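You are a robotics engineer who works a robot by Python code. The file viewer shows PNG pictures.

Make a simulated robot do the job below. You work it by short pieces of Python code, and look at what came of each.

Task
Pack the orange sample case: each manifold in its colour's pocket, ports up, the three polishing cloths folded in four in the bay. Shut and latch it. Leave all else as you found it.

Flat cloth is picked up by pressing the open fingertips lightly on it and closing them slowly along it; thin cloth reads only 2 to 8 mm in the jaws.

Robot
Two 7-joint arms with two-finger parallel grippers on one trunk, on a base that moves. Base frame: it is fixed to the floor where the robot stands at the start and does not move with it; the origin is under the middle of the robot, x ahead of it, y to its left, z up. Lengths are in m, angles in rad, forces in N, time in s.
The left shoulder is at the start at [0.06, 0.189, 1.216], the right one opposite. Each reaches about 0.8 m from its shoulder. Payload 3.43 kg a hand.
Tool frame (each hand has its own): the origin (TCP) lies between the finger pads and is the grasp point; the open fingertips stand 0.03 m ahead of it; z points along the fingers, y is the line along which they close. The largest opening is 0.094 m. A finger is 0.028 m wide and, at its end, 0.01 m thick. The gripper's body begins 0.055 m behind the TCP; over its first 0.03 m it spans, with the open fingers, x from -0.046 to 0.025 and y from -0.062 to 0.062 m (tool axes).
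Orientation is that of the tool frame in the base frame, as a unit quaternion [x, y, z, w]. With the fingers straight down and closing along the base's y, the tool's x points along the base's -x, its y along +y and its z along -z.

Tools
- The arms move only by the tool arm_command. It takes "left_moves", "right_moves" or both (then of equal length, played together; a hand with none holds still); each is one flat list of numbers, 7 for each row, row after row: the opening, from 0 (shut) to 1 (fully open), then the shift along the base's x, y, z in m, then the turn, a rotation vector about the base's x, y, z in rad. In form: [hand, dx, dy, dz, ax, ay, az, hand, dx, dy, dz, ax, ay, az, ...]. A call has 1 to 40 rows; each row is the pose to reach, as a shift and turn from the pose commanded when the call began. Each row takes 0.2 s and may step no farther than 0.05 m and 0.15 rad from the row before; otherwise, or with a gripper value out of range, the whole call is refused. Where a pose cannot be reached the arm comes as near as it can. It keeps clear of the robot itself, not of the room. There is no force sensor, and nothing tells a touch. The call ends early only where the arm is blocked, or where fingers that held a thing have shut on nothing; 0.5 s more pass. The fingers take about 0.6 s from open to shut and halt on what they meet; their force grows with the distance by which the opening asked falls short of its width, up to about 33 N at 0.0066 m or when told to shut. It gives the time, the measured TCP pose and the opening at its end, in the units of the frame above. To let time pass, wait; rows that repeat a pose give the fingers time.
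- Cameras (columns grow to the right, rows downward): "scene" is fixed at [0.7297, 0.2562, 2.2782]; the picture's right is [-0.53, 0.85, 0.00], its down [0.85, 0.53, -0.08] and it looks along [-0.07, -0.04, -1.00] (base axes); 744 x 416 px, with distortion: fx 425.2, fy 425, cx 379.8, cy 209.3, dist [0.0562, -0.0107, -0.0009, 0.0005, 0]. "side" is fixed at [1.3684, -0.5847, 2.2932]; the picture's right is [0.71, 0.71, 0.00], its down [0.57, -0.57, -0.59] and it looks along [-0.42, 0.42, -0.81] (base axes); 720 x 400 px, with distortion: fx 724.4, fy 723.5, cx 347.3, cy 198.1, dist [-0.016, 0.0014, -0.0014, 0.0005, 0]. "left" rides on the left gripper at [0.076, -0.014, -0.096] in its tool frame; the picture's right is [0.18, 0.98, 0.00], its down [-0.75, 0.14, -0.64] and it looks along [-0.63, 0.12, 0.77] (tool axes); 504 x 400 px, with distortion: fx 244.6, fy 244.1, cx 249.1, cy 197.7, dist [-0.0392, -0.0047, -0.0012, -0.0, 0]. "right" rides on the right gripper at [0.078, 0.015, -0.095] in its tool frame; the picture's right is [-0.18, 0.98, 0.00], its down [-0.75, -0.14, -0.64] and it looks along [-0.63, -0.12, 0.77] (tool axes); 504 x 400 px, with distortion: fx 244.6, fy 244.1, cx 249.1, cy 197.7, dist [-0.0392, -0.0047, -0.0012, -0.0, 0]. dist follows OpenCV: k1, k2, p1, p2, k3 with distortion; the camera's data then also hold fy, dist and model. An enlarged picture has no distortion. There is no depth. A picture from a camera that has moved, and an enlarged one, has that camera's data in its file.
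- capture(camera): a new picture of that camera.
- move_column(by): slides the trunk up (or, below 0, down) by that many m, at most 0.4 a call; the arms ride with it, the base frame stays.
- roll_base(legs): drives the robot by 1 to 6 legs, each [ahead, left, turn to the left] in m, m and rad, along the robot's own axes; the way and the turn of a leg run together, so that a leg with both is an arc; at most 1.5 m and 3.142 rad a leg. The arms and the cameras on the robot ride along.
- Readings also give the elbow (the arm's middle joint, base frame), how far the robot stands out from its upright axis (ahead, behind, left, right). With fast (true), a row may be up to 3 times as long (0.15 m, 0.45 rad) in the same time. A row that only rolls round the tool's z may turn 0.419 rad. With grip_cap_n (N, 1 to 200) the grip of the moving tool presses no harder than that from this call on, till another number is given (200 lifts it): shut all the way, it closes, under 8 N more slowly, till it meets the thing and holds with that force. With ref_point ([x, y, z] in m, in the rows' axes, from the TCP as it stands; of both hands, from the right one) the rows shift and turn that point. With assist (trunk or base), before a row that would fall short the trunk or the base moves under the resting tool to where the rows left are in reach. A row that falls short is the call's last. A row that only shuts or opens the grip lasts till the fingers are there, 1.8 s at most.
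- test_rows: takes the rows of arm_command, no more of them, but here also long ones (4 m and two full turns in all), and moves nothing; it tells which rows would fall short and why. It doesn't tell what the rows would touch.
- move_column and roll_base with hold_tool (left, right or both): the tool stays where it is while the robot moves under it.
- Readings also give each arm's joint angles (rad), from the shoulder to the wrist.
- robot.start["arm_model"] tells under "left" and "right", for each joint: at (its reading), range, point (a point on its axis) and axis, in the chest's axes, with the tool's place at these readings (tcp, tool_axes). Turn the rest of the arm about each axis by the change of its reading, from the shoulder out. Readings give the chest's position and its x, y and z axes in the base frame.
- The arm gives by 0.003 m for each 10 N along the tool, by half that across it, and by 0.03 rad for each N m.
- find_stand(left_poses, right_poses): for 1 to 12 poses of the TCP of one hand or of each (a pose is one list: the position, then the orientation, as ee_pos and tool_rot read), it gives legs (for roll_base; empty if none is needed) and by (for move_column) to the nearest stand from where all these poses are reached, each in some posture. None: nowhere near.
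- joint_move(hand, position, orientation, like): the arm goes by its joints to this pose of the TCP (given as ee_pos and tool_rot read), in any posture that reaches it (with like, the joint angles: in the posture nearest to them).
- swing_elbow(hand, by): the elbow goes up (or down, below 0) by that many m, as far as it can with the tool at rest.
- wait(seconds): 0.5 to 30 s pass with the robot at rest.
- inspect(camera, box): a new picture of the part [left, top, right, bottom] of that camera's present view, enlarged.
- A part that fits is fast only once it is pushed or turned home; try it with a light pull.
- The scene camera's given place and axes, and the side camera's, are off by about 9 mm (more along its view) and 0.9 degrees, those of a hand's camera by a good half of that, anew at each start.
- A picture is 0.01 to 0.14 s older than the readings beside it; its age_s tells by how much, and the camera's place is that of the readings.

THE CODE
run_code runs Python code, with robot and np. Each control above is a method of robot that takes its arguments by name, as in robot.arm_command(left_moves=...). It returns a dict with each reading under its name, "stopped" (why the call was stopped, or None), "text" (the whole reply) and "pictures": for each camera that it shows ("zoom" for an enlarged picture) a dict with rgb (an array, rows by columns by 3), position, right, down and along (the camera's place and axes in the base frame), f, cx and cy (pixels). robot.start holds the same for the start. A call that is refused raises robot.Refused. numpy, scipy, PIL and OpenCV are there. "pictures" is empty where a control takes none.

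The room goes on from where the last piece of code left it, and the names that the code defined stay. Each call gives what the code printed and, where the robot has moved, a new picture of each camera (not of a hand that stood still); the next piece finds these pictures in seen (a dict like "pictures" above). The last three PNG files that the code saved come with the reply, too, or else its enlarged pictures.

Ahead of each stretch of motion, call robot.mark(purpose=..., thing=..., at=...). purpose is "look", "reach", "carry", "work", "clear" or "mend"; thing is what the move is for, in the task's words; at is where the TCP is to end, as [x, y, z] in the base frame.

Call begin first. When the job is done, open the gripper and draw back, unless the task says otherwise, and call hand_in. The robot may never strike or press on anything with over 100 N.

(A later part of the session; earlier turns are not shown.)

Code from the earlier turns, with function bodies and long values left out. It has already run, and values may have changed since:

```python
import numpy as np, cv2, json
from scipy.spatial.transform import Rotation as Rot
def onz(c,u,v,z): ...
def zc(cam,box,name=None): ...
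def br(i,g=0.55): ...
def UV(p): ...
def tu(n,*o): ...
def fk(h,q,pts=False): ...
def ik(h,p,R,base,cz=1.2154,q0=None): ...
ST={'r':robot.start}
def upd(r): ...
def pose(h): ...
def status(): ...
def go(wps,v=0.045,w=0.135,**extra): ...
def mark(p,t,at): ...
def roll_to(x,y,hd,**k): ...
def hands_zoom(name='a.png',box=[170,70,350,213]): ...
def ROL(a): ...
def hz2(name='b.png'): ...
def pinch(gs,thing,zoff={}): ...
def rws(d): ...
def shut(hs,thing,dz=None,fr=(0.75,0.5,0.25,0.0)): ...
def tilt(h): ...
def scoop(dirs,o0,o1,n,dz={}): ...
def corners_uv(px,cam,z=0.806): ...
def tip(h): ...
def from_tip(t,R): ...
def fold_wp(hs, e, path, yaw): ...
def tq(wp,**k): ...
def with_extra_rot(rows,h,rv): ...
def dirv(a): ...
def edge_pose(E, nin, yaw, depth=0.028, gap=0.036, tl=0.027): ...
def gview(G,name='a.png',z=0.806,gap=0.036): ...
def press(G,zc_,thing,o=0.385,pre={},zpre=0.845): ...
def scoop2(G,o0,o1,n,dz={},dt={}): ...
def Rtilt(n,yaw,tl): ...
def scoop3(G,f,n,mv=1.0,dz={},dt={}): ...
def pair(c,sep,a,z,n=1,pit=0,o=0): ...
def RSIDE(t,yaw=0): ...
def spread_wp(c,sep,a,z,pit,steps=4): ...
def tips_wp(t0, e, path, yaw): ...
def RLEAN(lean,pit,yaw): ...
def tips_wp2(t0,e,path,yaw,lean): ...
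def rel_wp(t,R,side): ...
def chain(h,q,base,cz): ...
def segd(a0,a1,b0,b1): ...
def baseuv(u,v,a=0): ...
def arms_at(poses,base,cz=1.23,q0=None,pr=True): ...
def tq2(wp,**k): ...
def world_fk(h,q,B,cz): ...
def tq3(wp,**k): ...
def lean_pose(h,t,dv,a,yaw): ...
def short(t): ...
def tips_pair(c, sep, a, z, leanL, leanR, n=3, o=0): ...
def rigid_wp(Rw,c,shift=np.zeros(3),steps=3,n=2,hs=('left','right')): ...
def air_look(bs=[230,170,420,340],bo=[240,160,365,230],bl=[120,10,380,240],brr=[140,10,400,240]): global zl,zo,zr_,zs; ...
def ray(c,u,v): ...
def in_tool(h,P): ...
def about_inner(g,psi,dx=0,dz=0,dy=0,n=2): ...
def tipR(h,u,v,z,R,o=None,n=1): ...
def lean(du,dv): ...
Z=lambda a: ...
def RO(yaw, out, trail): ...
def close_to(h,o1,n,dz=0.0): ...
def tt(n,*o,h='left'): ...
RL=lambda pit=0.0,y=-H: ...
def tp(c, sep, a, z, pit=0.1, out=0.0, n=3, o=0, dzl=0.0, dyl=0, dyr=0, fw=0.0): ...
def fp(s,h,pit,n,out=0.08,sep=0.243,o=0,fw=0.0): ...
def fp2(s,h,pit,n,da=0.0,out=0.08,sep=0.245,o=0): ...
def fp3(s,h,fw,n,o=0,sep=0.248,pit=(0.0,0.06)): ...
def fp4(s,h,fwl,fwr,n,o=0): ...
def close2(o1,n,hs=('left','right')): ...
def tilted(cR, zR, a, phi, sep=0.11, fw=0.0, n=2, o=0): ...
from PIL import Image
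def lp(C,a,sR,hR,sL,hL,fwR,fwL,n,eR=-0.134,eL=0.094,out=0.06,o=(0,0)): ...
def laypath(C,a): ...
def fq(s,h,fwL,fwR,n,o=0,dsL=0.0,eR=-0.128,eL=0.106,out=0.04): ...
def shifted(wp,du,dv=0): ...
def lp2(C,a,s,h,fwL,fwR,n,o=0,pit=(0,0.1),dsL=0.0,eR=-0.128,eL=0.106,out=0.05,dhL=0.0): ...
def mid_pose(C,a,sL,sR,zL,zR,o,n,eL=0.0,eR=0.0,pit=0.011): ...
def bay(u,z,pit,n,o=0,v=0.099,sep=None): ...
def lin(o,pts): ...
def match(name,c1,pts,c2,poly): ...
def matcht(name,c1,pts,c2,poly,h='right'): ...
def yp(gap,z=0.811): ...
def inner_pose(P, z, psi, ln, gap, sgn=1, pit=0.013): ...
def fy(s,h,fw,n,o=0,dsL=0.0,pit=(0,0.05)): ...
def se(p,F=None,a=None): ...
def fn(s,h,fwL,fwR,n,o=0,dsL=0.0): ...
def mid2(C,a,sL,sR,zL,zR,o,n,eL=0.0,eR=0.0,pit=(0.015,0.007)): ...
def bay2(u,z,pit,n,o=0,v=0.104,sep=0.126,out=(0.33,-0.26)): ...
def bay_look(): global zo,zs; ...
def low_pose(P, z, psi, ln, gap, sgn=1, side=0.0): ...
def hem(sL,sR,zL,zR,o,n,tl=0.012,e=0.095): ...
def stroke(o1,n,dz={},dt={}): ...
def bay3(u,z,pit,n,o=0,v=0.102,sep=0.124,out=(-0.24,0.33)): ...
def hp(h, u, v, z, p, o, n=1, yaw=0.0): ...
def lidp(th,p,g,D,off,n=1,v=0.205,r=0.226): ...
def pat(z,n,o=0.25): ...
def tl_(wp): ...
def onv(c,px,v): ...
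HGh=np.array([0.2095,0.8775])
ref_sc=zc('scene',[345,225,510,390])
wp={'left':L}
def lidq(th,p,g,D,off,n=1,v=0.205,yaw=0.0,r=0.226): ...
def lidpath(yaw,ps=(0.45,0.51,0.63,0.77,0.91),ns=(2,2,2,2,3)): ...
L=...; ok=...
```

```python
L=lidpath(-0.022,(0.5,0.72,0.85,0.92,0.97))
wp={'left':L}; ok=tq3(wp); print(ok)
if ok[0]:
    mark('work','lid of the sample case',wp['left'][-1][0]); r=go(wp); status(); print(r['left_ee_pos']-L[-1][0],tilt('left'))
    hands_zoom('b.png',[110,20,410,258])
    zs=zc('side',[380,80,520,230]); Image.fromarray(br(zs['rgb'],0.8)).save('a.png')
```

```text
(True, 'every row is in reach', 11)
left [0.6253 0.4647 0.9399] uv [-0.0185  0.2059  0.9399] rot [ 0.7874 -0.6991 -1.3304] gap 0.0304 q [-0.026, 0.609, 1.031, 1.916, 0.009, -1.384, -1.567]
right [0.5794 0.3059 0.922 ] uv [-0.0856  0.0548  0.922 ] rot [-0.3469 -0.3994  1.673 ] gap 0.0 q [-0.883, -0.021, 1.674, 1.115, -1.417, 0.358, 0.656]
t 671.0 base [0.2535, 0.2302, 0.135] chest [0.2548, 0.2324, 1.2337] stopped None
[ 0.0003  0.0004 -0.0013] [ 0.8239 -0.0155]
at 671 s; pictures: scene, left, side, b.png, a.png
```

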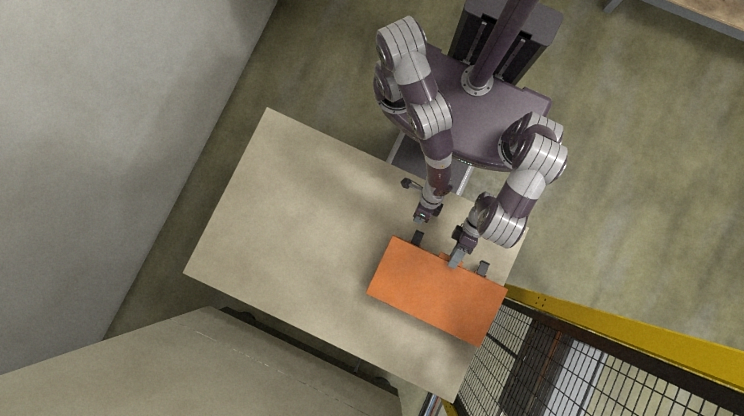

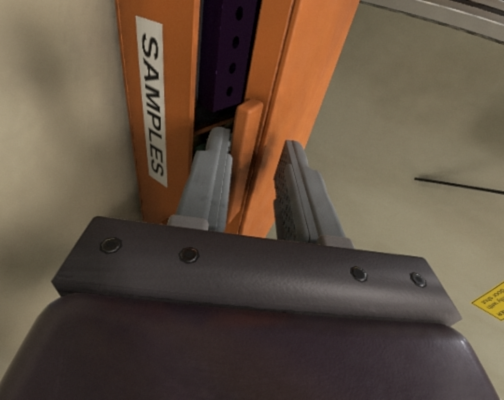

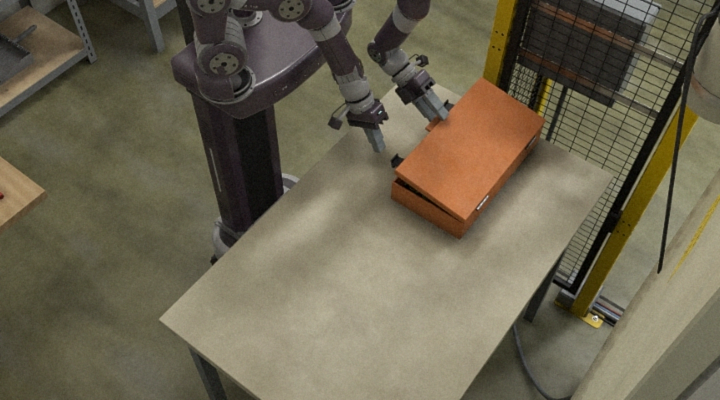

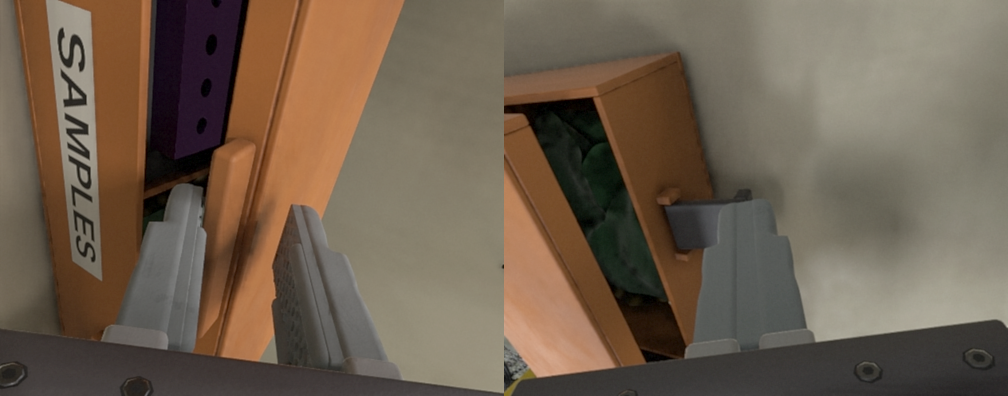

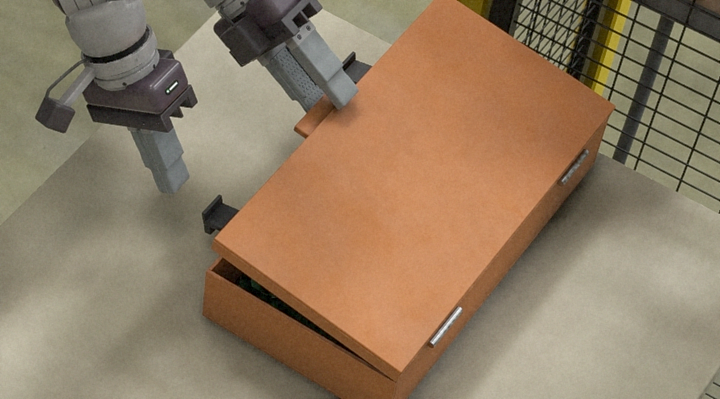

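```python
zl=zc('left',[110,20,410,258])
print('tab end upper',onv(zl,(254,147),0.238),'lower',onv(zl,(233,140),0.238),'base lower',onv(zl,(214,150),0.238))
for px in ((152,10),(147,100),(142,240)): print('rim',UV(onz(zl,*px,0.872)),UV(onz(zl,*px,0.875)))
for px in ((18,10),(40,170),(62,330)): print('foot',UV(onz(zl,*px,0.805)))
p,R=pose('left'); t=tip('left'); print(UV(t),[UV(t+R.apply([0,s*0.0152,0])) for s in (-1,1)])
for th,p_,D,off in ((0,1.0,0.014,0.007),(0,1.0,0.012,0.008)):
    w=lidq(th,p_,0.03,D,off); t=w[0]+w[1].apply([0,0,0.03]); print([UV(t+w[1].apply([0,s*0.015,0])) for s in (-1,1)])
```

```text
tab end upper [0.0049 0.238  0.9205] lower [0.0033 0.238  0.9132] base lower [-0.0099  0.238   0.915 ]
rim [0.0066 0.2653 0.872 ] [0.0034 0.2658 0.875 ]
rim [0.006  0.2378 0.872 ] [0.0027 0.2391 0.875 ]
rim [0.0064 0.1756 0.872 ] [0.0031 0.1785 0.875 ]
foot [0.0025 0.2518 0.805 ]
foot [0.0023 0.1849 0.805 ]
foot [0.0019 0.067  0.805 ]
[0.0062 0.2054 0.9229] [array([-0.0024,  0.2056,  0.9104]), array([0.0148, 0.2053, 0.9354])]
[array([-0.009 ,  0.205 ,  0.8632]), array([0.0072, 0.205 , 0.8884])]
[array([-0.0102,  0.205 ,  0.8651]), array([0.006 , 0.205 , 0.8904])]
at 671 s; pictures: 2268_zoom.png
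```

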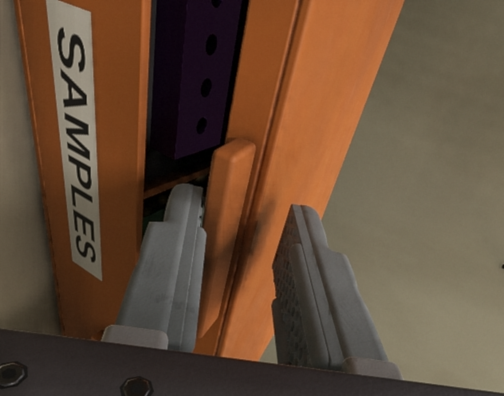

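```python
L=[lidq(5,1.0,0.031,0.015,0.007,2,yaw=-0.022),lidq(1.5,1.0,0.034,0.013,0.008,2,yaw=-0.022),lidq(1.5,1.0,0.04,-0.008,0.012,2,yaw=-0.022),hp('left',-0.035,0.205,0.925,0.9,0.4,2,yaw=-0.022)]
wp={'left':L}; ok=tq3(wp); print(ok)
for w in L:
    t=w[0]+w[1].apply([0,0,0.03]); print([UV(t+w[1].apply([0,s*w[2]*0.047,0])) for s in (-1,1)])
def PS(w): return [*map(float,w[0]),*map(float,w[1].as_quat())]
for p in (0.7,0.8,0.9):
    RP=[hp('right',-0.072,0.079,0.825,p,0),hp('right',-0.052,0.079,0.822,p,0),hp('right',-0.05,0.079,0.86,p,0),hp('right',-0.012,0.079,0.885,p,0),hp('right',0.08,0.28,0.89,0.3,0)]
    LP=[hp('left',0.1,0.12,0.89,0.1,0),hp('left',-0.072,0.317,0.825,p,0),hp('left',-0.05,0.317,0.86,p,0),hp('left',-0.012,0.317,0.885,p,0)]
    print(p,robot.find_stand(left_poses=[PS(w) for w in LP],right_poses=[PS(w) for w in RP])['text'][:300])
    print('   ',tl_({'right':RP[:4]}))
```

```text
(True, 'every row is in reach', 8)
[array([-0.0076,  0.2052,  0.8819]), array([0.0091, 0.2048, 0.908 ])]
[array([-0.0103,  0.2052,  0.8688]), array([0.008 , 0.2048, 0.8974])]
[array([-0.0275,  0.2052,  0.881 ]), array([-0.0059,  0.2048,  0.9147])]
[array([-0.0467,  0.2053,  0.9103]), array([-0.0233,  0.2047,  0.9397])]
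0.7 legs: [[0.0, 0.075, 0.0]]
by: 0.0
    every row is in reach
0.8 legs: [[0.0, 0.0, 0.262]]
by: -0.2
    right hand would fall short: row 1 (row 1: the arm would meet the robot's body; short by 0.027 m and 0.105 rad; another posture of the arm reaches the last pose; with assist the robot looks for a place from which the rows are in reach)
0.9 legs: [[0.0, -0.075, 0.0], [0.0, 0.0, 0.524]]
by: -0.1
    right hand would fall short: row 1, 2, 3 (row 1: the arm would meet the robot's body; short by 0.052 m and 0.262 rad; another posture of the arm reaches the last pose; with assist the robot looks for a place from which the rows are in reach)
at 671 s; pictures: scene, side
```

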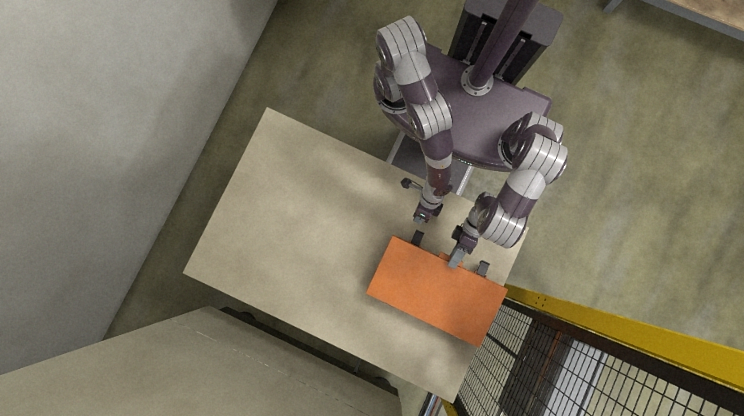

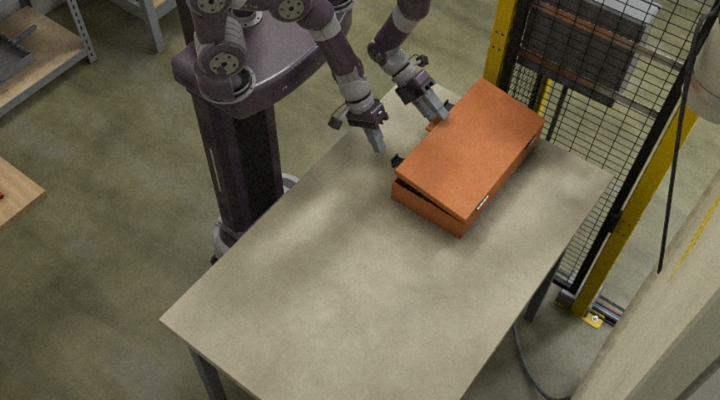

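```python
L=[lidq(5,1.0,0.031,0.015,0.007,2,yaw=-0.022),lidq(1.5,1.0,0.034,0.013,0.008,2,yaw=-0.022),lidq(1.5,1.0,0.04,-0.008,0.012,2,yaw=-0.022),hp('left',-0.03,0.205,0.93,0.85,0.4,2,yaw=-0.022)]
wp={'left':L}; ok=tq3(wp); print(ok)
if ok[0]:
    mark('work','lid of the sample case',wp['left'][-1][0]); r=go(wp); status()
    hands_zoom('b.png',[60,0,410,278])
    zs=zc('side',[380,80,520,245]); Image.fromarray(br(zs['rgb'],0.8)).save('a.png')
```

```text
(True, 'every row is in reach', 8)
left [0.5914 0.4595 0.9512] uv [-0.0528  0.2054  0.9512] rot [ 0.6898 -0.6156 -1.3683] gap 0.0374 q [-0.03, 0.508, 1.016, 2.072, 0.005, -1.304, -1.571]
right [0.5793 0.306  0.9219] uv [-0.0857  0.0549  0.9219] rot [-0.3469 -0.3994  1.673 ] gap 0.0 q [-0.883, -0.019, 1.674, 1.115, -1.417, 0.358, 0.656]
t 673.2 base [0.2535, 0.2302, 0.135] chest [0.2547, 0.2325, 1.2337] stopped None
at 673 s; pictures: scene, left, side, b.png, a.png
```

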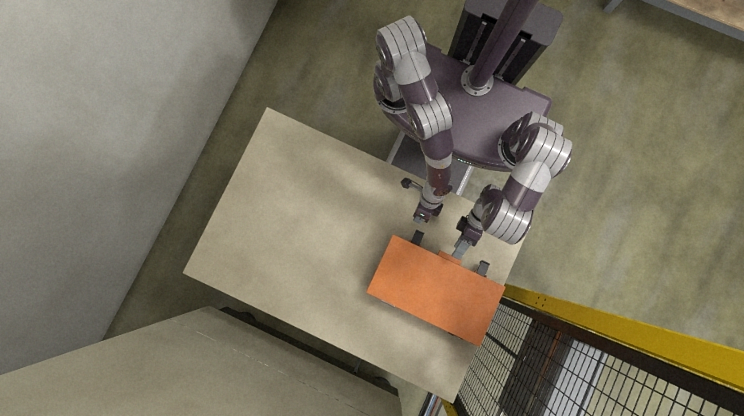

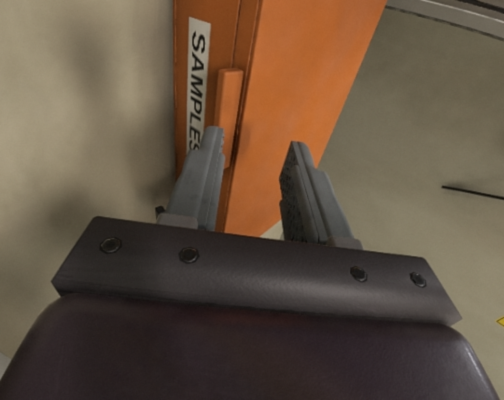

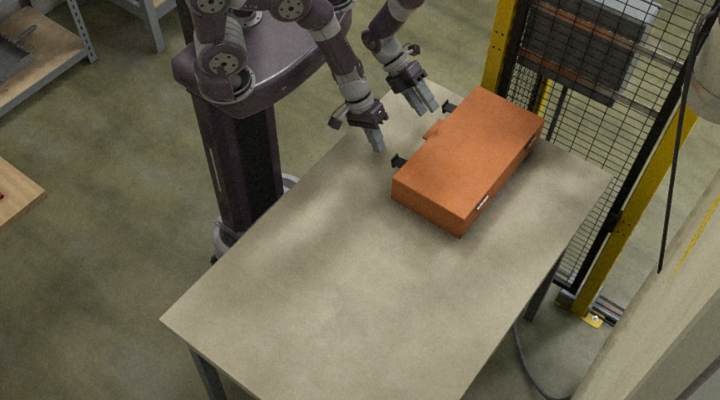

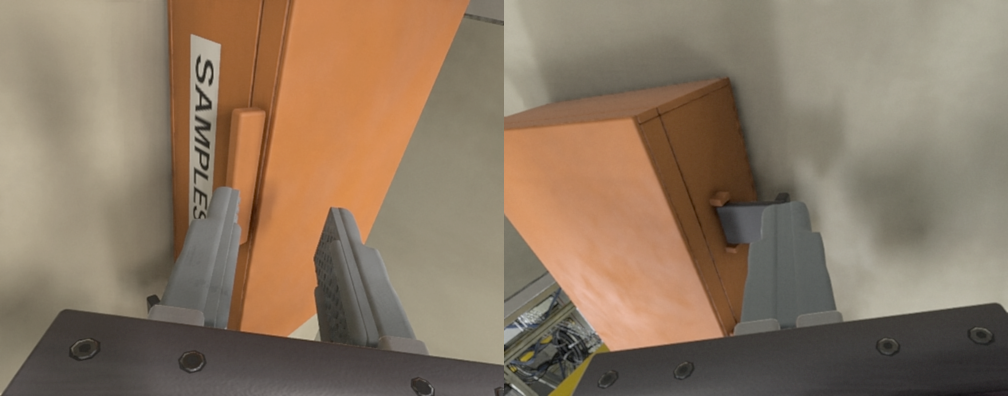

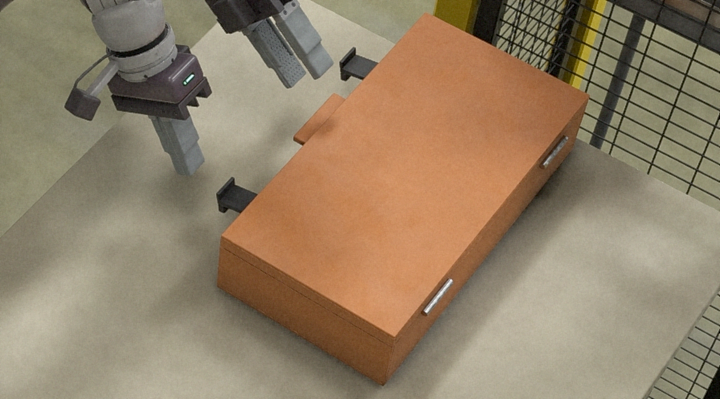

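```python
z1=zc('side',[384,148,414,174]); z2=zc('scene',[402,226,432,248]); z3=zc('side',[436,94,466,120]); z4=zc('scene',[468,256,498,280])
Image.fromarray(br(np.vstack([np.hstack([z1['rgb'],z3['rgb']]),np.hstack([z2['rgb'][:,:720],z4['rgb'][:,:720]])]),0.6)).save('a.png')
for bu,bv in ((-0.52,0.19),(-0.57,0.19)):
  b=baseuv(bu,bv,0); print('base',bu,bv)
  for p in (1.05,):
    for u,z in ((-0.072,0.824),(-0.012,0.885)):
        arms_at({'right':hp('right',u,0.079,z,p,0)[:2],'left':hp('left',0.05,0.11,0.89,0.35,0)[:2]},b,cz=1.234,q0={'right':np.array([-0.3,0.8,0.8,1.7,0,-1,-1.5]),'left':np.array([-0.3,0.8,0.4,1.3,0,0.3,-1.5])})
```

```text
base -0.52 0.19
   right [-0.4   1.1   0.93  1.49  0.35 -1.4  -1.43] err 0.0000 elbow [-0.214  0.105  1.205]
   left [-0.56  1.08  0.39  0.93 -0.41  0.46 -0.67] err 0.0000 elbow [-0.206  0.219  1.289]
   elbow dist 0.142 forearm dist 0.105
   right [-0.31  0.89  0.84  1.59  0.28 -1.23 -1.51] err 0.0000 elbow [-0.2    0.084  1.274]
   left [-0.56  1.08  0.39  0.93 -0.41  0.46 -0.67] err 0.0000 elbow [-0.206  0.219  1.289]
   elbow dist 0.136 forearm dist 0.114
base -0.57 0.19
   right [-0.32  1.13  0.83  1.43  0.29 -1.27 -1.49] err 0.0000 elbow [-0.248  0.088  1.212]
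   left [-0.51  1.35  0.13  0.75 -0.29  0.62 -0.85] err 0.0000 elbow [-0.236  0.224  1.249]
   elbow dist 0.142 forearm dist 0.125
   right [-0.26  0.95  0.74  1.5   0.25 -1.09 -1.56] err 0.0000 elbow [-0.238  0.073  1.274]
   left [-0.51  1.35  0.13  0.75 -0.29  0.62 -0.85] err 0.0000 elbow [-0.236  0.224  1.249]
   elbow dist 0.153 forearm dist 0.129
at 673 s; pictures: a.png
```

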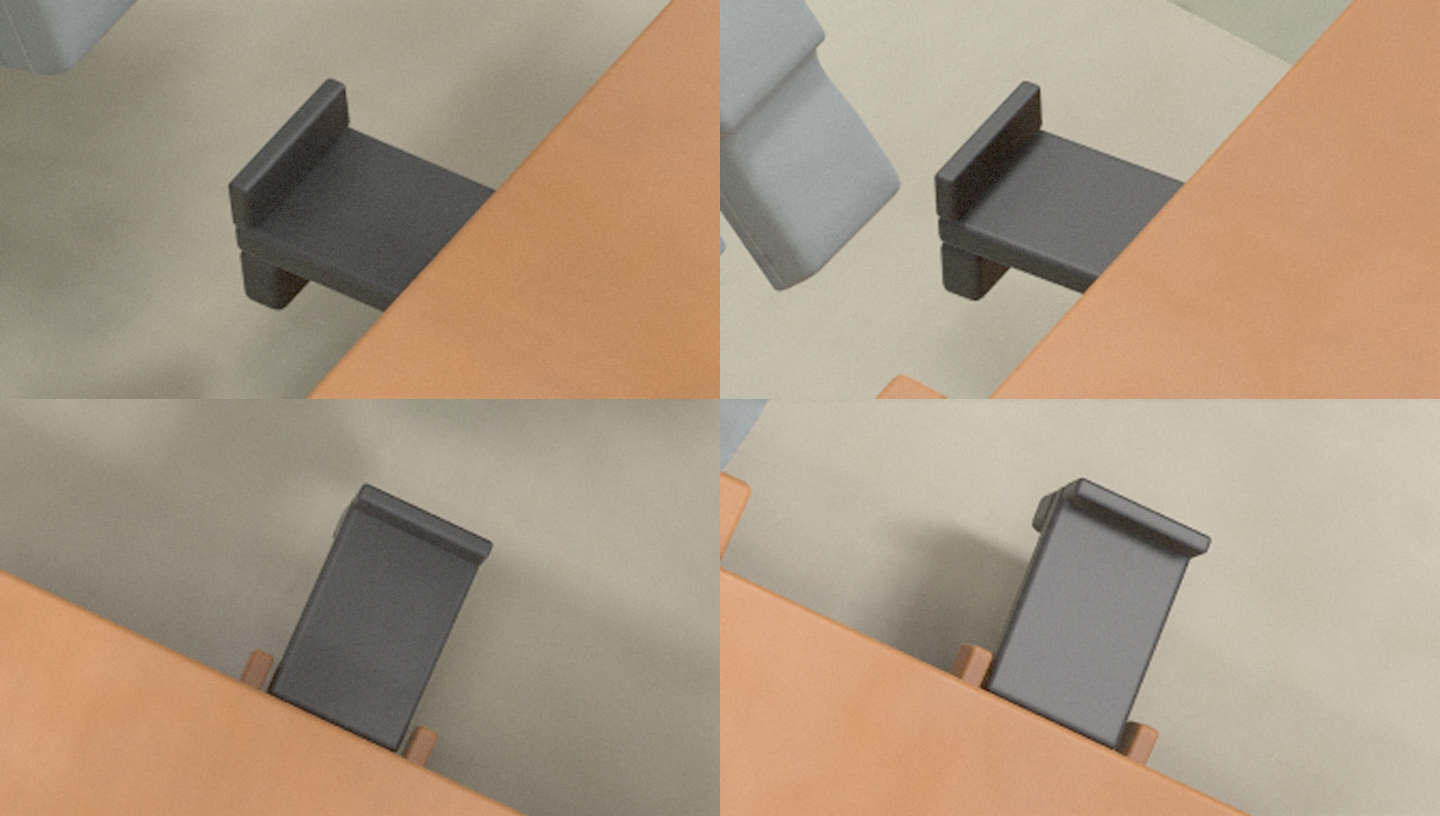

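```python
tu('R hook outer right',(z1,229,184),(z2,366,484-399)); tu('R hook outer left',(z1,331,78),(z2,493,543-399)); tu('R hook inner right',(z1,245,192),(z2,359,497-399))
tu('R tab bottom inner',(z1,278,310),(z2,334,540-399)); tu('R tab bottom outer',(z1,246,293),(z2,343,513-399))
tu('L hook outer right',(z3,935-720,178),(z4,1081-720,478-399)); tu('L hook outer left',(z3,1026-720,81),(z4,1211-720,539-399)); tu('L tab bottom inner',(z3,977-720,301),(z4,1032-720,526-399)); tu('L tab bottom outer',(z3,945-720,288),(z4,1043-720,497-399))
for px in ((258,650-399),(430,729-399)): print('lug',UV(onz(z2,*px,0.853)))
zs=zc('side',[380,80,520,245]); zo=zc('scene',[355,225,515,355]); Image.fromarray(br(np.vstack([zs['rgb'],zo['rgb'][:,:720]]),0.8)).save('a.png')
q0={'right':np.array([-0.3,0.8,0.8,1.7,0,-1,-1.5]),'left':np.array([-0.3,0.8,0.4,1.3,0,0.3,-1.5])}
q1={'left':np.array([0.1,0.8,0.8,1.7,0,-1,-1.5]),'right':np.array([0.3,0.8,0.4,1.3,0,0.3,-1.5])}
print(ST['r']['right_joint angles'])
for bu,bv in ((-0.55,0.12),(-0.55,0.19)):
  b=baseuv(bu,bv,0); print('base',bu,bv)
  for u,z in ((-0.072,0.824),(-0.012,0.885)):
    arms_at({'right':hp('right',u,0.079,z,1.05,0,yaw=0.2)[:2],'left':hp('left',0.06,0.15,0.89,0.35,0,yaw=-0.2)[:2]},b,cz=1.234,q0=q0)
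    arms_at({'left':hp('left',u,0.317,z,1.05,0,yaw=-0.1)[:2],'right':hp('right',0.05,0.22,0.89,0.4,0,yaw=0.4)[:2]},b,cz=1.234,q0=q1)
```

```text
R hook outer right [-0.0499  0.064   0.8596] [0.0, 0.0]
R hook outer left [-0.0498  0.0932  0.8594] [0.0002, 0.0002]
R hook inner right [-0.0466  0.0638  0.86  ] [0.0001, 0.0001]
R tab bottom inner [-0.0382  0.0642  0.8345] [0.0002, 0.0002]
R tab bottom outer [-0.0442  0.0634  0.8352] [0.0003, 0.0003]
L hook outer right [-0.05    0.3039  0.8589] [0.0, 0.0]
L hook outer left [-0.0499  0.3332  0.8593] [0.0001, 0.0001]
L tab bottom inner [-0.0382  0.3041  0.8345] [0.0, 0.0]
L tab bottom outer [-0.0448  0.3039  0.8338] [0.0, 0.0]
lug [-0.0093  0.0584  0.853 ]
lug [-0.0096  0.0978  0.853 ]
[-0.883, -0.019, 1.674, 1.115, -1.417, 0.358, 0.656]
base -0.55 0.12
   right [-0.46  1.12  0.84  1.43  0.23 -1.29 -1.51] err 0.0000 elbow [-0.243  0.052  1.212]
   left [-0.29  1.06  0.35  1.07 -0.1   0.31 -1.39] err 0.0000 elbow [-0.204  0.221  1.304]
   elbow dist 0.196 forearm dist 0.182
   left [ 0.13  1.1   0.9   1.46 -0.21 -1.36 -1.64] err 0.0000 elbow [-0.223  0.344  1.209]
   right [-0.51  1.2   0.25  0.92 -0.11  0.38 -1.37] err 0.0000 elbow [-0.221  0.081  1.276]
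   elbow dist 0.272 forearm dist 0.233
   right [-0.37  0.94  0.75  1.51  0.16 -1.11 -1.56] err 0.0000 elbow [-0.229  0.032  1.274]
   left [-0.29  1.06  0.35  1.07 -0.1   0.31 -1.39] err 0.0000 elbow [-0.204  0.221  1.304]
   elbow dist 0.194 forearm dist 0.189
   left [ 0.11  0.91  0.8   1.55 -0.19 -1.17 -1.6 ] err 0.0000 elbow [-0.216  0.337  1.275]
   right [-0.51  1.2   0.25  0.92 -0.11  0.38 -1.37] err 0.0000 elbow [-0.221  0.081  1.276]
   elbow dist 0.256 forearm dist 0.222
base -0.55 0.19
   right [-0.17  1.11  0.88  1.46 -0.03 -1.36 -1.58] err 0.0000 elbow [-0.223  0.047  1.209]
   left [-0.42  1.16  0.29  0.94 -0.18  0.42 -1.2 ] err 0.0000 elbow [-0.212  0.252  1.283]
   elbow dist 0.219 forearm dist 0.193
   left [-0.19  1.11  0.89  1.46  0.08 -1.37 -1.54] err 0.0000 elbow [-0.224  0.327  1.209]
   right [-0.38  1.07  0.35  1.07  0.03  0.25 -1.61] err 0.0000 elbow [-0.212  0.113  1.3  ]
   elbow dist 0.234 forearm dist 0.204
   right [-0.14  0.92  0.79  1.54 -0.06 -1.16 -1.58] err 0.0000 elbow [-0.216  0.038  1.275]
   left [-0.42  1.16  0.29  0.94 -0.18  0.42 -1.2 ] err 0.0000 elbow [-0.212  0.252  1.283]
   elbow dist 0.215 forearm dist 0.197
   left [-0.15  0.92  0.8   1.55  0.04 -1.17 -1.56] err 0.0000 elbow [-0.217  0.337  1.275]
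   right [-0.38  1.07  0.35  1.07  0.03  0.25 -1.61] err 0.0000 elbow [-0.212  0.113  1.3  ]
   elbow dist 0.226 forearm dist 0.210
at 673 s; pictures: a.png
```

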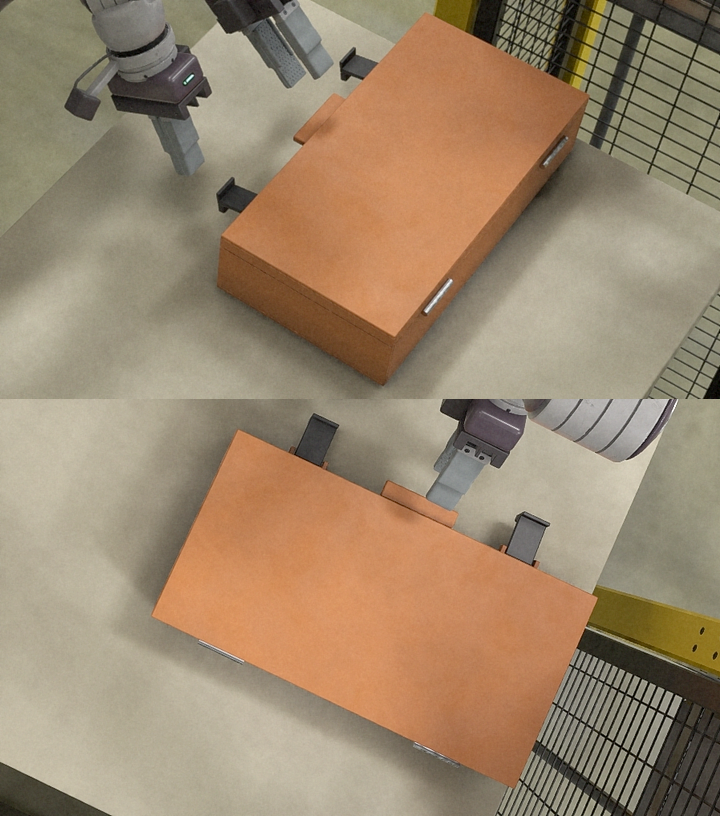

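```python
c1_=tu('lid front right',(zs,221,236),(zo,239,431-399)); c2_=tu('lid back right',(zs,394,337),(zo,152,613-399)); c3_=tu('lid front left',(zs,425,13),(zo,598,598-399)); c4_=tu('lid back left',(zs,588,96),(zo,515,787-399))
CASE0=np.array([c1_,c2_,c3_,c4_])
mark('reach','catches of the sample case',pose('right')[0])
r=roll_to(*baseuv(-0.56,0.19,0),hold_tool='both'); status(); print(r['text'][:200])
```

```text
lid front right [0.0007 0.0002 0.89  ] [0.0008, 0.0008]
lid back right [ 0.2057 -0.0009  0.8906] [0.0012, 0.0012]
lid front left [-0.0002  0.3989  0.8903] [0.0005, 0.0005]
lid back left [0.2055 0.3992 0.8889] [0.0004, 0.0004]
[-0.1413236714580091, 0.16571375143584344, 0.0015000000000000013] None
left [0.5954 0.4571 0.9513] uv [-0.0492  0.2024  0.9513] rot [ 0.6869 -0.6174 -1.3627] gap 0.0374 q [-0.527, 0.728, 0.637, 1.648, 0.565, -0.738, -1.66]
right [0.5836 0.3031 0.9219] uv [-0.0819  0.0515  0.9219] rot [-0.3494 -0.3974  1.6787] gap 0.0 q [-0.162, 0.157, 1.545, 1.0, -1.902, 0.079, 0.471]
t 678.0 base [0.0959, 0.373, 0.138] chest [0.0974, 0.3737, 1.2337] stopped None
time_s: 678.0
left_ee_pos: [0.5954, 0.4571, 0.9513]
left_tool_rot: [0.607, 0.68, 0.306, 0.275]
left_finger_gap: 0.0374
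left_joint angles: [-0.527, 0.728, 0.637, 1.648, 0.565, -0.738, -1.66]
left_elbow
at 678 s; pictures: scene, right, left, side
```

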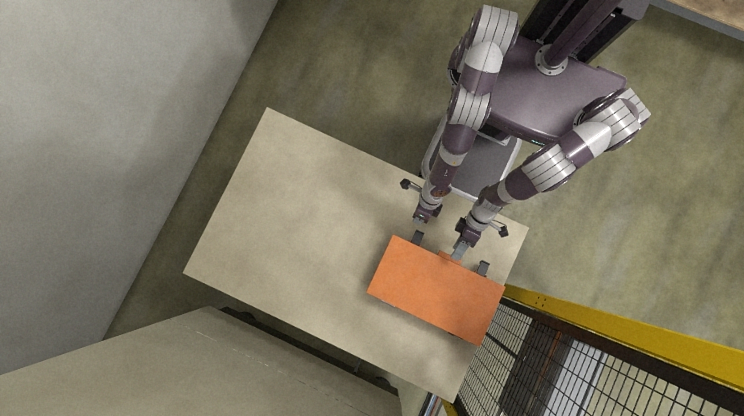

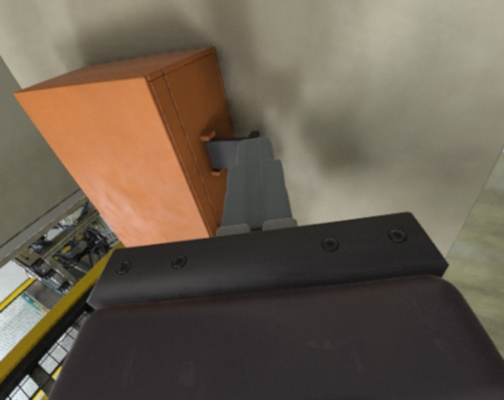

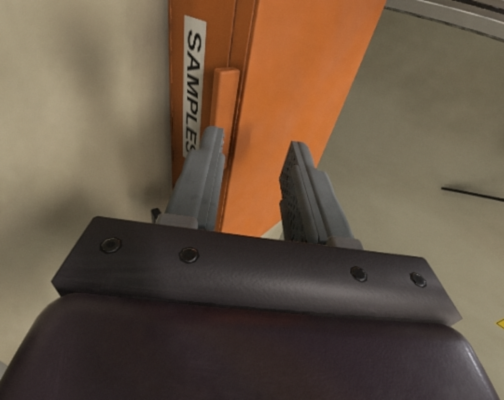

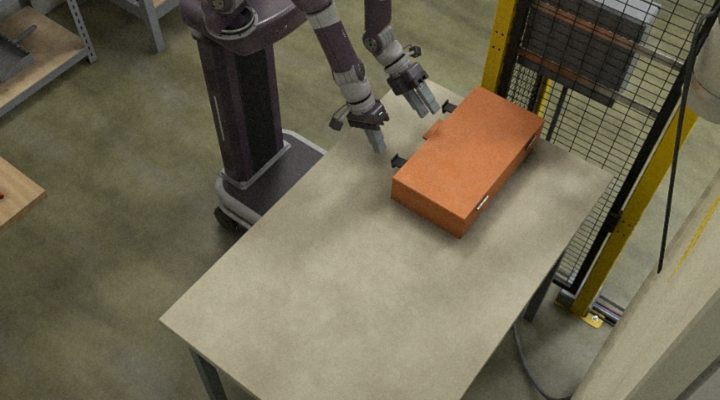

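```python
def cp(h,u,z,p=1.2,g=0.045,n=1,v=None,yaw=None):
    # (u,z): tip edge of the lower finger's pad
    v=(0.0785 if h=='right' else 0.3185) if v is None else v; yaw=(0.08 if h=='right' else -0.05) if yaw is None else yaw
    return hp(h,u+g/2*np.cos(p),v,z+g/2*np.sin(p),p,g/0.094,n,yaw=yaw)
base=ST['r']['robot x, y, heading']
LR=[hp('right',-0.074,0.068,0.873,0.85,0.3,3,yaw=0.06),cp('right',-0.066,0.833,1.2,n=4)]
LL=[hp('left',0.03,0.18,0.925,0.6,0.1,3,yaw=-0.12),hp('left',0.09,0.16,0.903,0.4,0,4,yaw=-0.25)]
wp={'left':LL,'right':LR}; print(tq3(wp))
LR2=LR+[cp('right',-0.034,0.826,n=2),cp('right',-0.037,0.8516,n=2),cp('right',-0.0326,0.869,n=2),cp('right',-0.0214,0.882,n=2),cp('right',0.005,0.886,n=2)]
print(tq3({'left':LL+[LL[-1][:3]+(1,)]*5,'right':LR2}))
arms_at({'right':LR[-1][:2],'left':LL[-1][:2]},base,cz=1.234,q0=q0)
print(ST['r']['right_elbow'],UV(np.array(ST['r']['right_elbow'])))
```

```text
(False, "left hand would fall short: row 5, 6, 7 (row 5: the arm can't take that pose from this posture; short by 0.014 m and 0.052 rad; another posture of the arm reaches the last pose; with assist the robot looks for a place from which the rows are in reach)\nright hand would fall short: row 3, 4, 5, 6, 7 (row 3: joint 3, 5 at its end (1 is at the shoulder); short by 0.01 m and 0.122 rad; another posture of the arm reaches the last pose; with assist the robot looks for a place from which the rows are in reach)", 7)
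(False, 'left hand would fall short: row 5, 6, 7, 8, 9, 10, 11, 12, 13, 14, 15, 16, 17 (row 5: joint 7 at its end (1 is at the shoulder); short by 0.02 m and 0.07 rad; another posture of the arm reaches the last pose; with assist the robot looks for a place from which the rows are in reach)\nright hand would fall short: row 3, 4, 5, 6, 7, 8, 9, 10, 11, 12, 13, 14, 15, 16, 17 (row 3: joint 3, 5 at its end (1 is at the shoulder); short by 0.01 m and 0.122 rad; another posture of the arm reaches the last pose; with assist the robot looks for a place from which the rows are in reach)', 17)
   right [-0.28  1.11  0.89  1.43  0.19 -1.48 -1.52] err 0.0000 elbow [-0.236  0.072  1.209]
   left [-0.37  1.23  0.21  0.88 -0.11  0.44 -1.37] err 0.0000 elbow [-0.207  0.263  1.276]
   elbow dist 0.204 forearm dist 0.190
[0.3498, 0.247, 1.3359] [-0.3211  0.0277  1.3359]
at 678 s; pictures: scene, side
```

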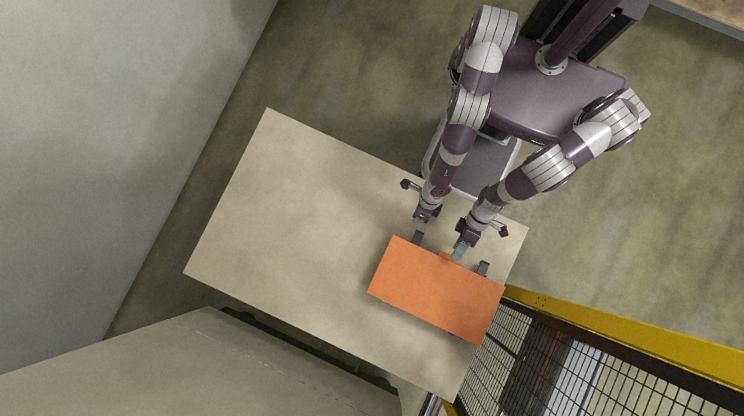

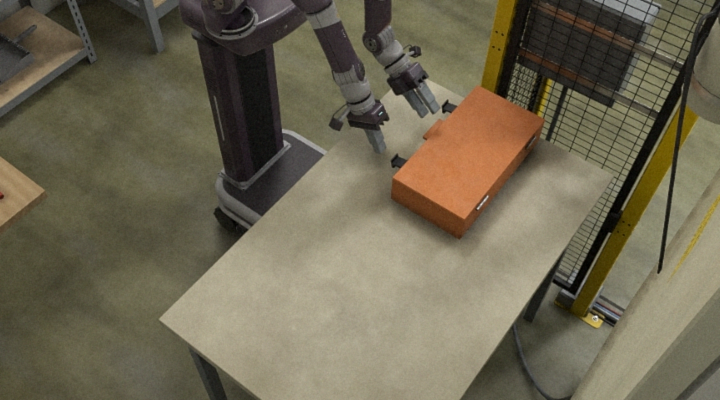

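```python
def fkb(h,q,base,cz=1.2337):
    a,b=fk(h,q); Rb=Rot.from_rotvec([0,0,base[2]]); return Rb.apply(a)+[base[0],base[1],cz],Rb*Rot.from_matrix(b)
qa=np.array(ST['r']['right_joint angles'])
for (u,v,z,p) in ((-0.085,0.065,0.89,0.85),(-0.085,0.07,0.88,1.1)):
    w=hp('right',u,v,z,p,0,yaw=0.08); qb,e=ik('right',w[0],w[1],base,1.2337,np.array([-0.25,0.7,1.0,1.5,0.1,-1,-1.5])); print(np.round(qb,2),e)
    for t in np.linspace(0,1,7):
        P,R=fkb('right',qa+(qb-qa)*t,base); print('  ',np.round(UV(P+R.apply([0,0,0.03])),3),np.round(UV(P+R.apply([0.076,0,-0.096])),3))
for v,yaw,p in ((0.17,-0.3,0.85),(0.18,-0.3,0.8)):
    LL=[hp('left',0.03,0.195,0.925,0.85,0.1,2,yaw=-0.17),hp('left',0.09,v,0.903,p,0,3,yaw=yaw)]
    print(tq3({'left':LL})); arms_at({'left':LL[-1][:2],'right':cp('right',0.0,0.886)[:2]},base,cz=1.234,q0={'left':np.array(ST['r']['left_joint angles']),'right':q0['right']})
```

```text
[-0.22  0.61  1.04  1.64  0.13 -0.99 -1.55] 2.517314215390083e-07
   [-0.07   0.05   0.897] [-0.127 -0.026  1.009]
   [-0.115  0.088  0.872] [-0.149 -0.006  0.979]
   [-0.137  0.126  0.866] [-0.163  0.014  0.958]
   [-0.136  0.15   0.869] [-0.167  0.029  0.947]
   [-0.118  0.15   0.876] [-0.165  0.029  0.945]
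   [-0.097  0.121  0.882] [-0.164  0.011  0.953]
   [-0.085  0.065  0.89 ] [-0.173 -0.018  0.973]
[-0.27  0.79  1.15  1.47  0.17 -1.36 -1.52] 8.227441624499188e-07
   [-0.07   0.05   0.897] [-0.127 -0.026  1.009]
   [-0.126  0.104  0.861] [-0.155  0.003  0.964]
   [-0.151  0.155  0.853] [-0.173  0.032  0.932]
   [-0.146  0.184  0.857] [-0.177  0.052  0.914]
   [-0.121  0.179  0.863] [-0.174  0.05   0.908]
   [-0.094  0.138  0.869] [-0.175  0.024  0.914]
   [-0.085  0.07   0.88 ] [-0.191 -0.015  0.937]
(True, 'every row is in reach', 5)
   left [-0.35  1.07  0.42  1.22  0.09 -0.42 -1.62] err 0.0000 elbow [-0.216  0.272  1.289]
   right [-0.22  0.96  0.78  1.48  0.13 -1.28 -1.56] err 0.0000 elbow [-0.223  0.058  1.264]
   elbow dist 0.215 forearm dist 0.201
(True, 'every row is in reach', 5)
   left [-0.33  1.06  0.4   1.22  0.06 -0.34 -1.6 ] err 0.0000 elbow [-0.214  0.278  1.294]
   right [-0.22  0.96  0.78  1.48  0.13 -1.28 -1.56] err 0.0000 elbow [-0.223  0.058  1.264]
   elbow dist 0.222 forearm dist 0.210
at 678 s; pictures: scene, side
```

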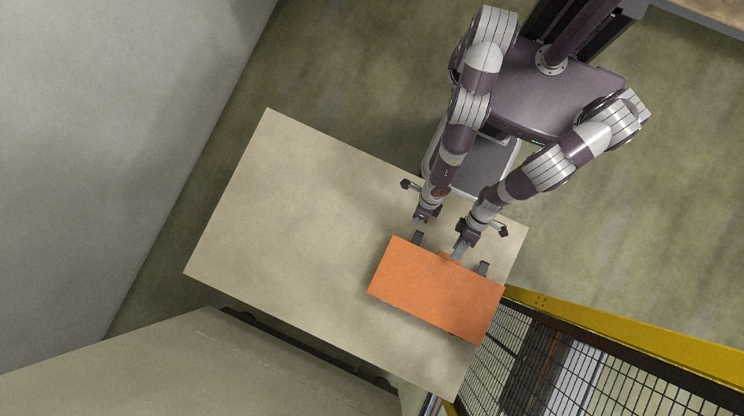

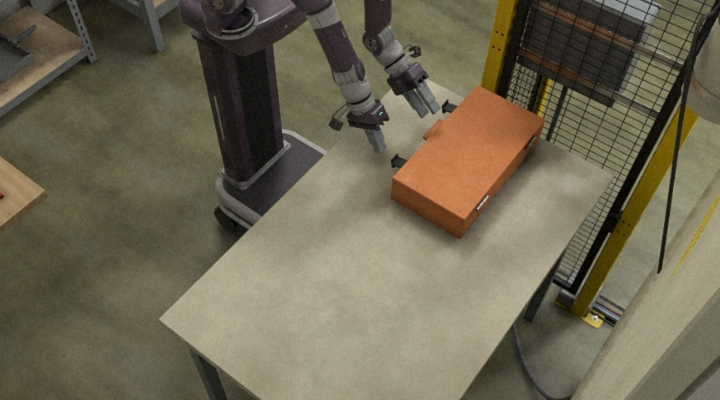

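```python
LL=[hp('left',0.03,0.195,0.925,0.85,0.1,2,yaw=-0.17),hp('left',0.09,0.175,0.906,0.82,0,3,yaw=-0.3)]
mark('reach','lid of the sample case',LL[-1][0]); r=go({'left':LL})
w=hp('right',-0.085,0.068,0.89,0.85,0,yaw=0.08); qb,e=ik('right',w[0],w[1],base,1.2337,np.array([-0.25,0.7,1.0,1.5,0.1,-1,-1.5]))
mark('reach','right catch',w[0])
try:
    r=upd(robot.joint_move(hand='right',position=[float(x) for x in w[0]],orientation=[float(x) for x in w[1].as_quat()],like=[float(x) for x in qb]))
except robot.Refused as ex: print('refused',ex)
status()
```

```text
left [0.7153 0.4525 0.926 ] uv [0.069  0.1816 0.926 ] rot [ 0.6022 -0.7068 -1.6253] gap 0.0 q [-0.344, 1.03, 0.478, 1.183, 0.091, -0.375, -1.628]
right [0.5557 0.3146 0.9099] uv [-0.1079  0.0667  0.9099] rot [-0.6008 -0.7557  1.6662] gap 0.0 q [-0.232, 0.209, 1.677, 1.138, 0.166, -0.735, -1.592]
t 683.2 base [0.0959, 0.3729, 0.138] chest [0.0975, 0.3734, 1.2378] stopped None
at 683 s; pictures: scene, right, left, side
```

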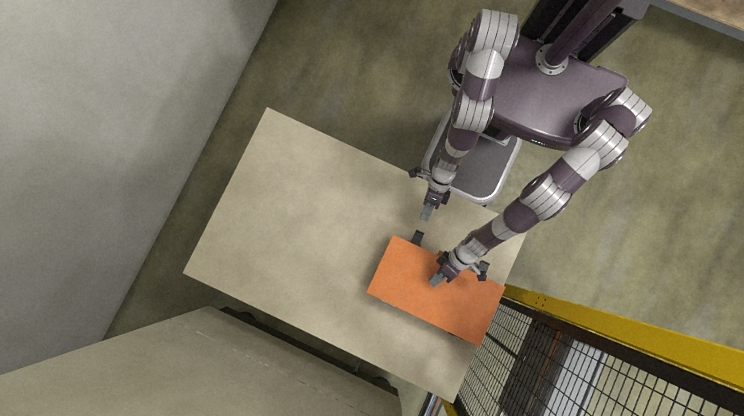

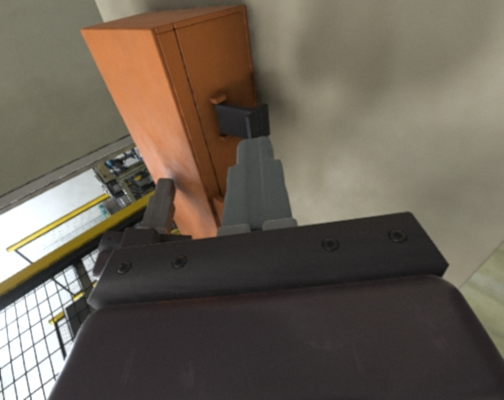

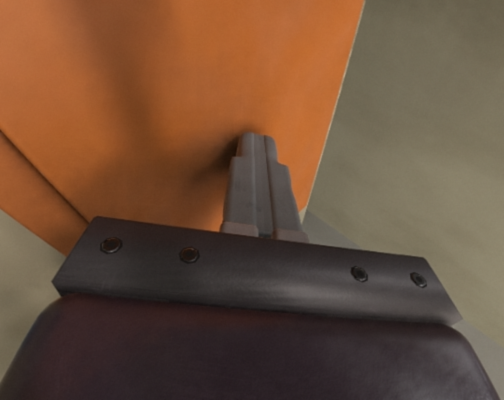

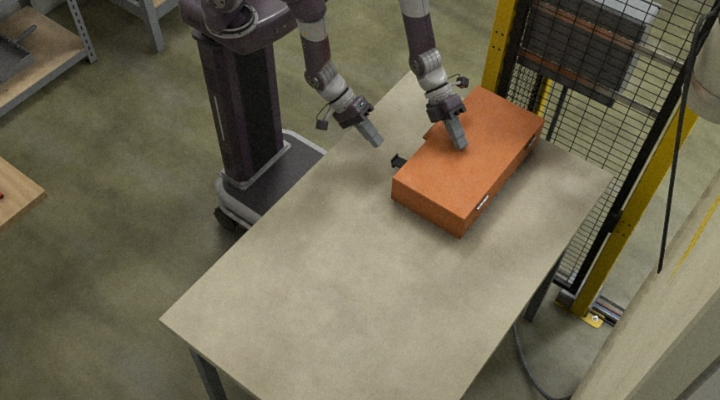

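```python
zr_=zc('right',[195,70,295,150]); Image.fromarray(br(zr_['rgb'],0.5)).resize((1008,792)).save('b.png')
print(zr_['rgb'].shape)
LR=[cp('right',-0.068,0.833,1.2,n=4)]
LR2=LR+[cp('right',-0.034,0.826,n=2),cp('right',-0.037,0.8516,n=2),cp('right',-0.0326,0.869,n=2),cp('right',-0.0214,0.882,n=2),cp('right',0.005,0.886,n=2)]
print(tq3({'right':LR2}))
```

```text
(396, 504, 3)
(True, 'every row is in reach', 14)
at 683 s; pictures: scene, side, b.png
```

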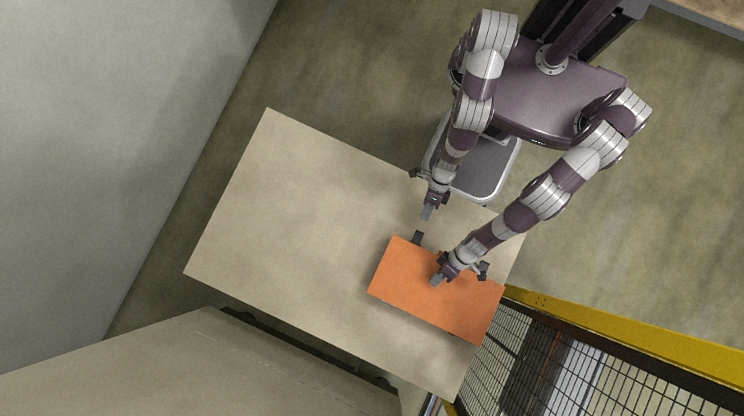

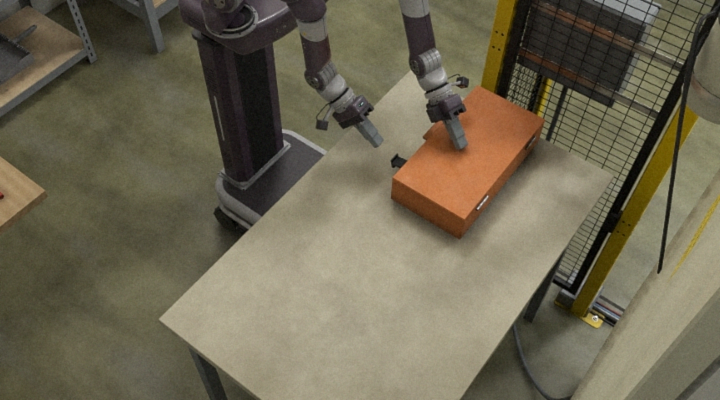

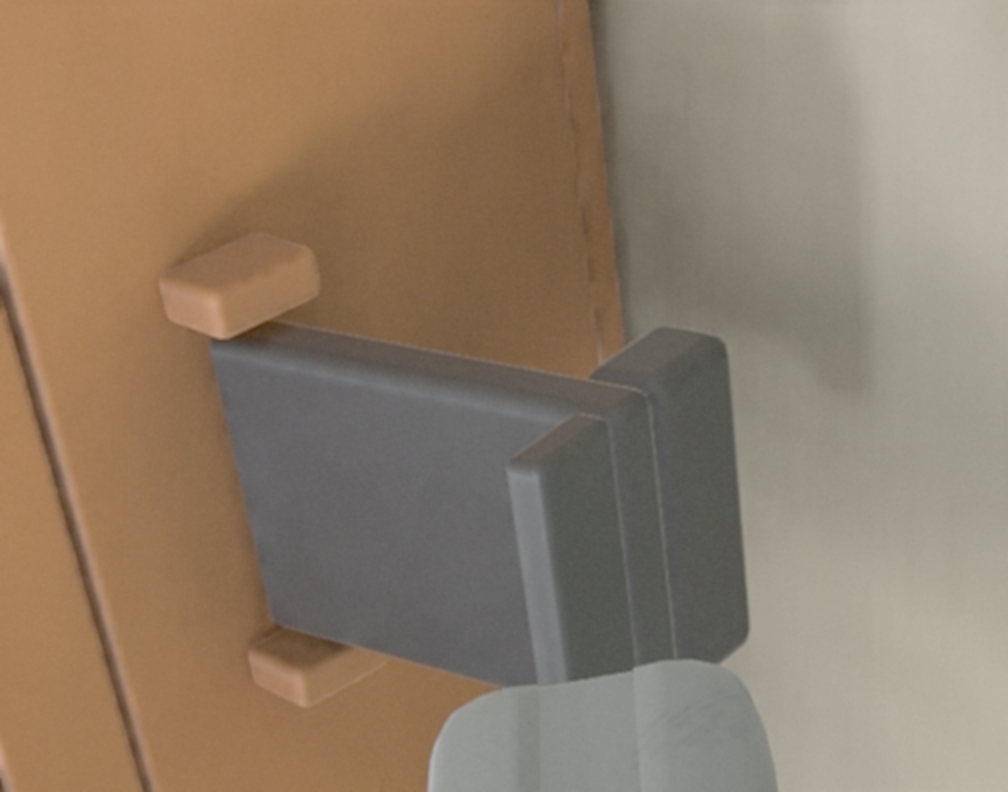

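```python
zr0=zr_
for n,px in (('tab outer',(724,340)),('tab inner',(662,328)),('hook outer',(536,470)),('lug top outer',(222,292)),('lug bottom outer',(316,252))):
    print(n,onv(zr_,(px[0]/2,px[1]/2),0.064 if 'lug' not in n else 0.057))
best=min(((np.linalg.norm((onv(zr_,(362,170),v)-onv(zr_,(374,320),v+0.029))[[0,2]]),v) for v in np.arange(0.05,0.08,0.0005))); print(best,onv(zr_,(362,170),best[1]))
wp={'left':[hp('left',0.09,0.175,0.9,0.82,0,2,yaw=-0.3),hp('left',0.09,0.175,0.8935,0.82,0,3,yaw=-0.3)],'right':[hp('right',-0.073,0.074,0.868,1.05,0.3,2,yaw=0.08),cp('right',-0.062,0.831,1.2,n=3)]}
ok=tq3(wp); print(ok)
if ok[0]:
    mark('reach','right catch',wp['right'][-1][0]); r=go(wp); status(); print({h:np.round(UV(np.array(r[h+'_ee_pos']))-UV(wp[h][-1][0]),4) for h in wp})
    zr_=zc('right',[170,50,370,208]); Image.fromarray(br(zr_['rgb'],0.6)).resize((1008,792)).save('b.png')
```

```text
tab outer [-0.0331  0.064   0.8297]
tab inner [-0.0261  0.064   0.8307]
hook outer [-0.0383  0.064   0.8568]
lug top outer [0.0033 0.057  0.8578]
lug bottom outer [0.003 0.057 0.847]
(np.float64(0.00013328500076696193), np.float64(0.06200000000000001)) [-0.0368  0.062   0.8331]
(True, 'every row is in reach', 5)
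left [0.7149 0.4519 0.9217] uv [0.0685 0.181  0.9217] rot [ 0.6025 -0.7165 -1.6237] gap 0.0 q [-0.342, 1.035, 0.476, 1.176, 0.072, -0.379, -1.607]
right [0.5818 0.3274 0.8627] uv [-0.0803  0.0758  0.8627] rot [-0.8523 -1.0515  1.5461] gap 0.045 q [-0.271, 0.829, 1.461, 0.906, 0.19, -1.251, -1.564]
t 685.2 base [0.0959, 0.3729, 0.138] chest [0.0951, 0.3733, 1.2324] stopped None
{'left': array([-0.0006, -0.0004,  0.0077]), 'right': array([ 0.0014, -0.0005, -0.0001])}
at 685 s; pictures: scene, right, left, side, b.png
```

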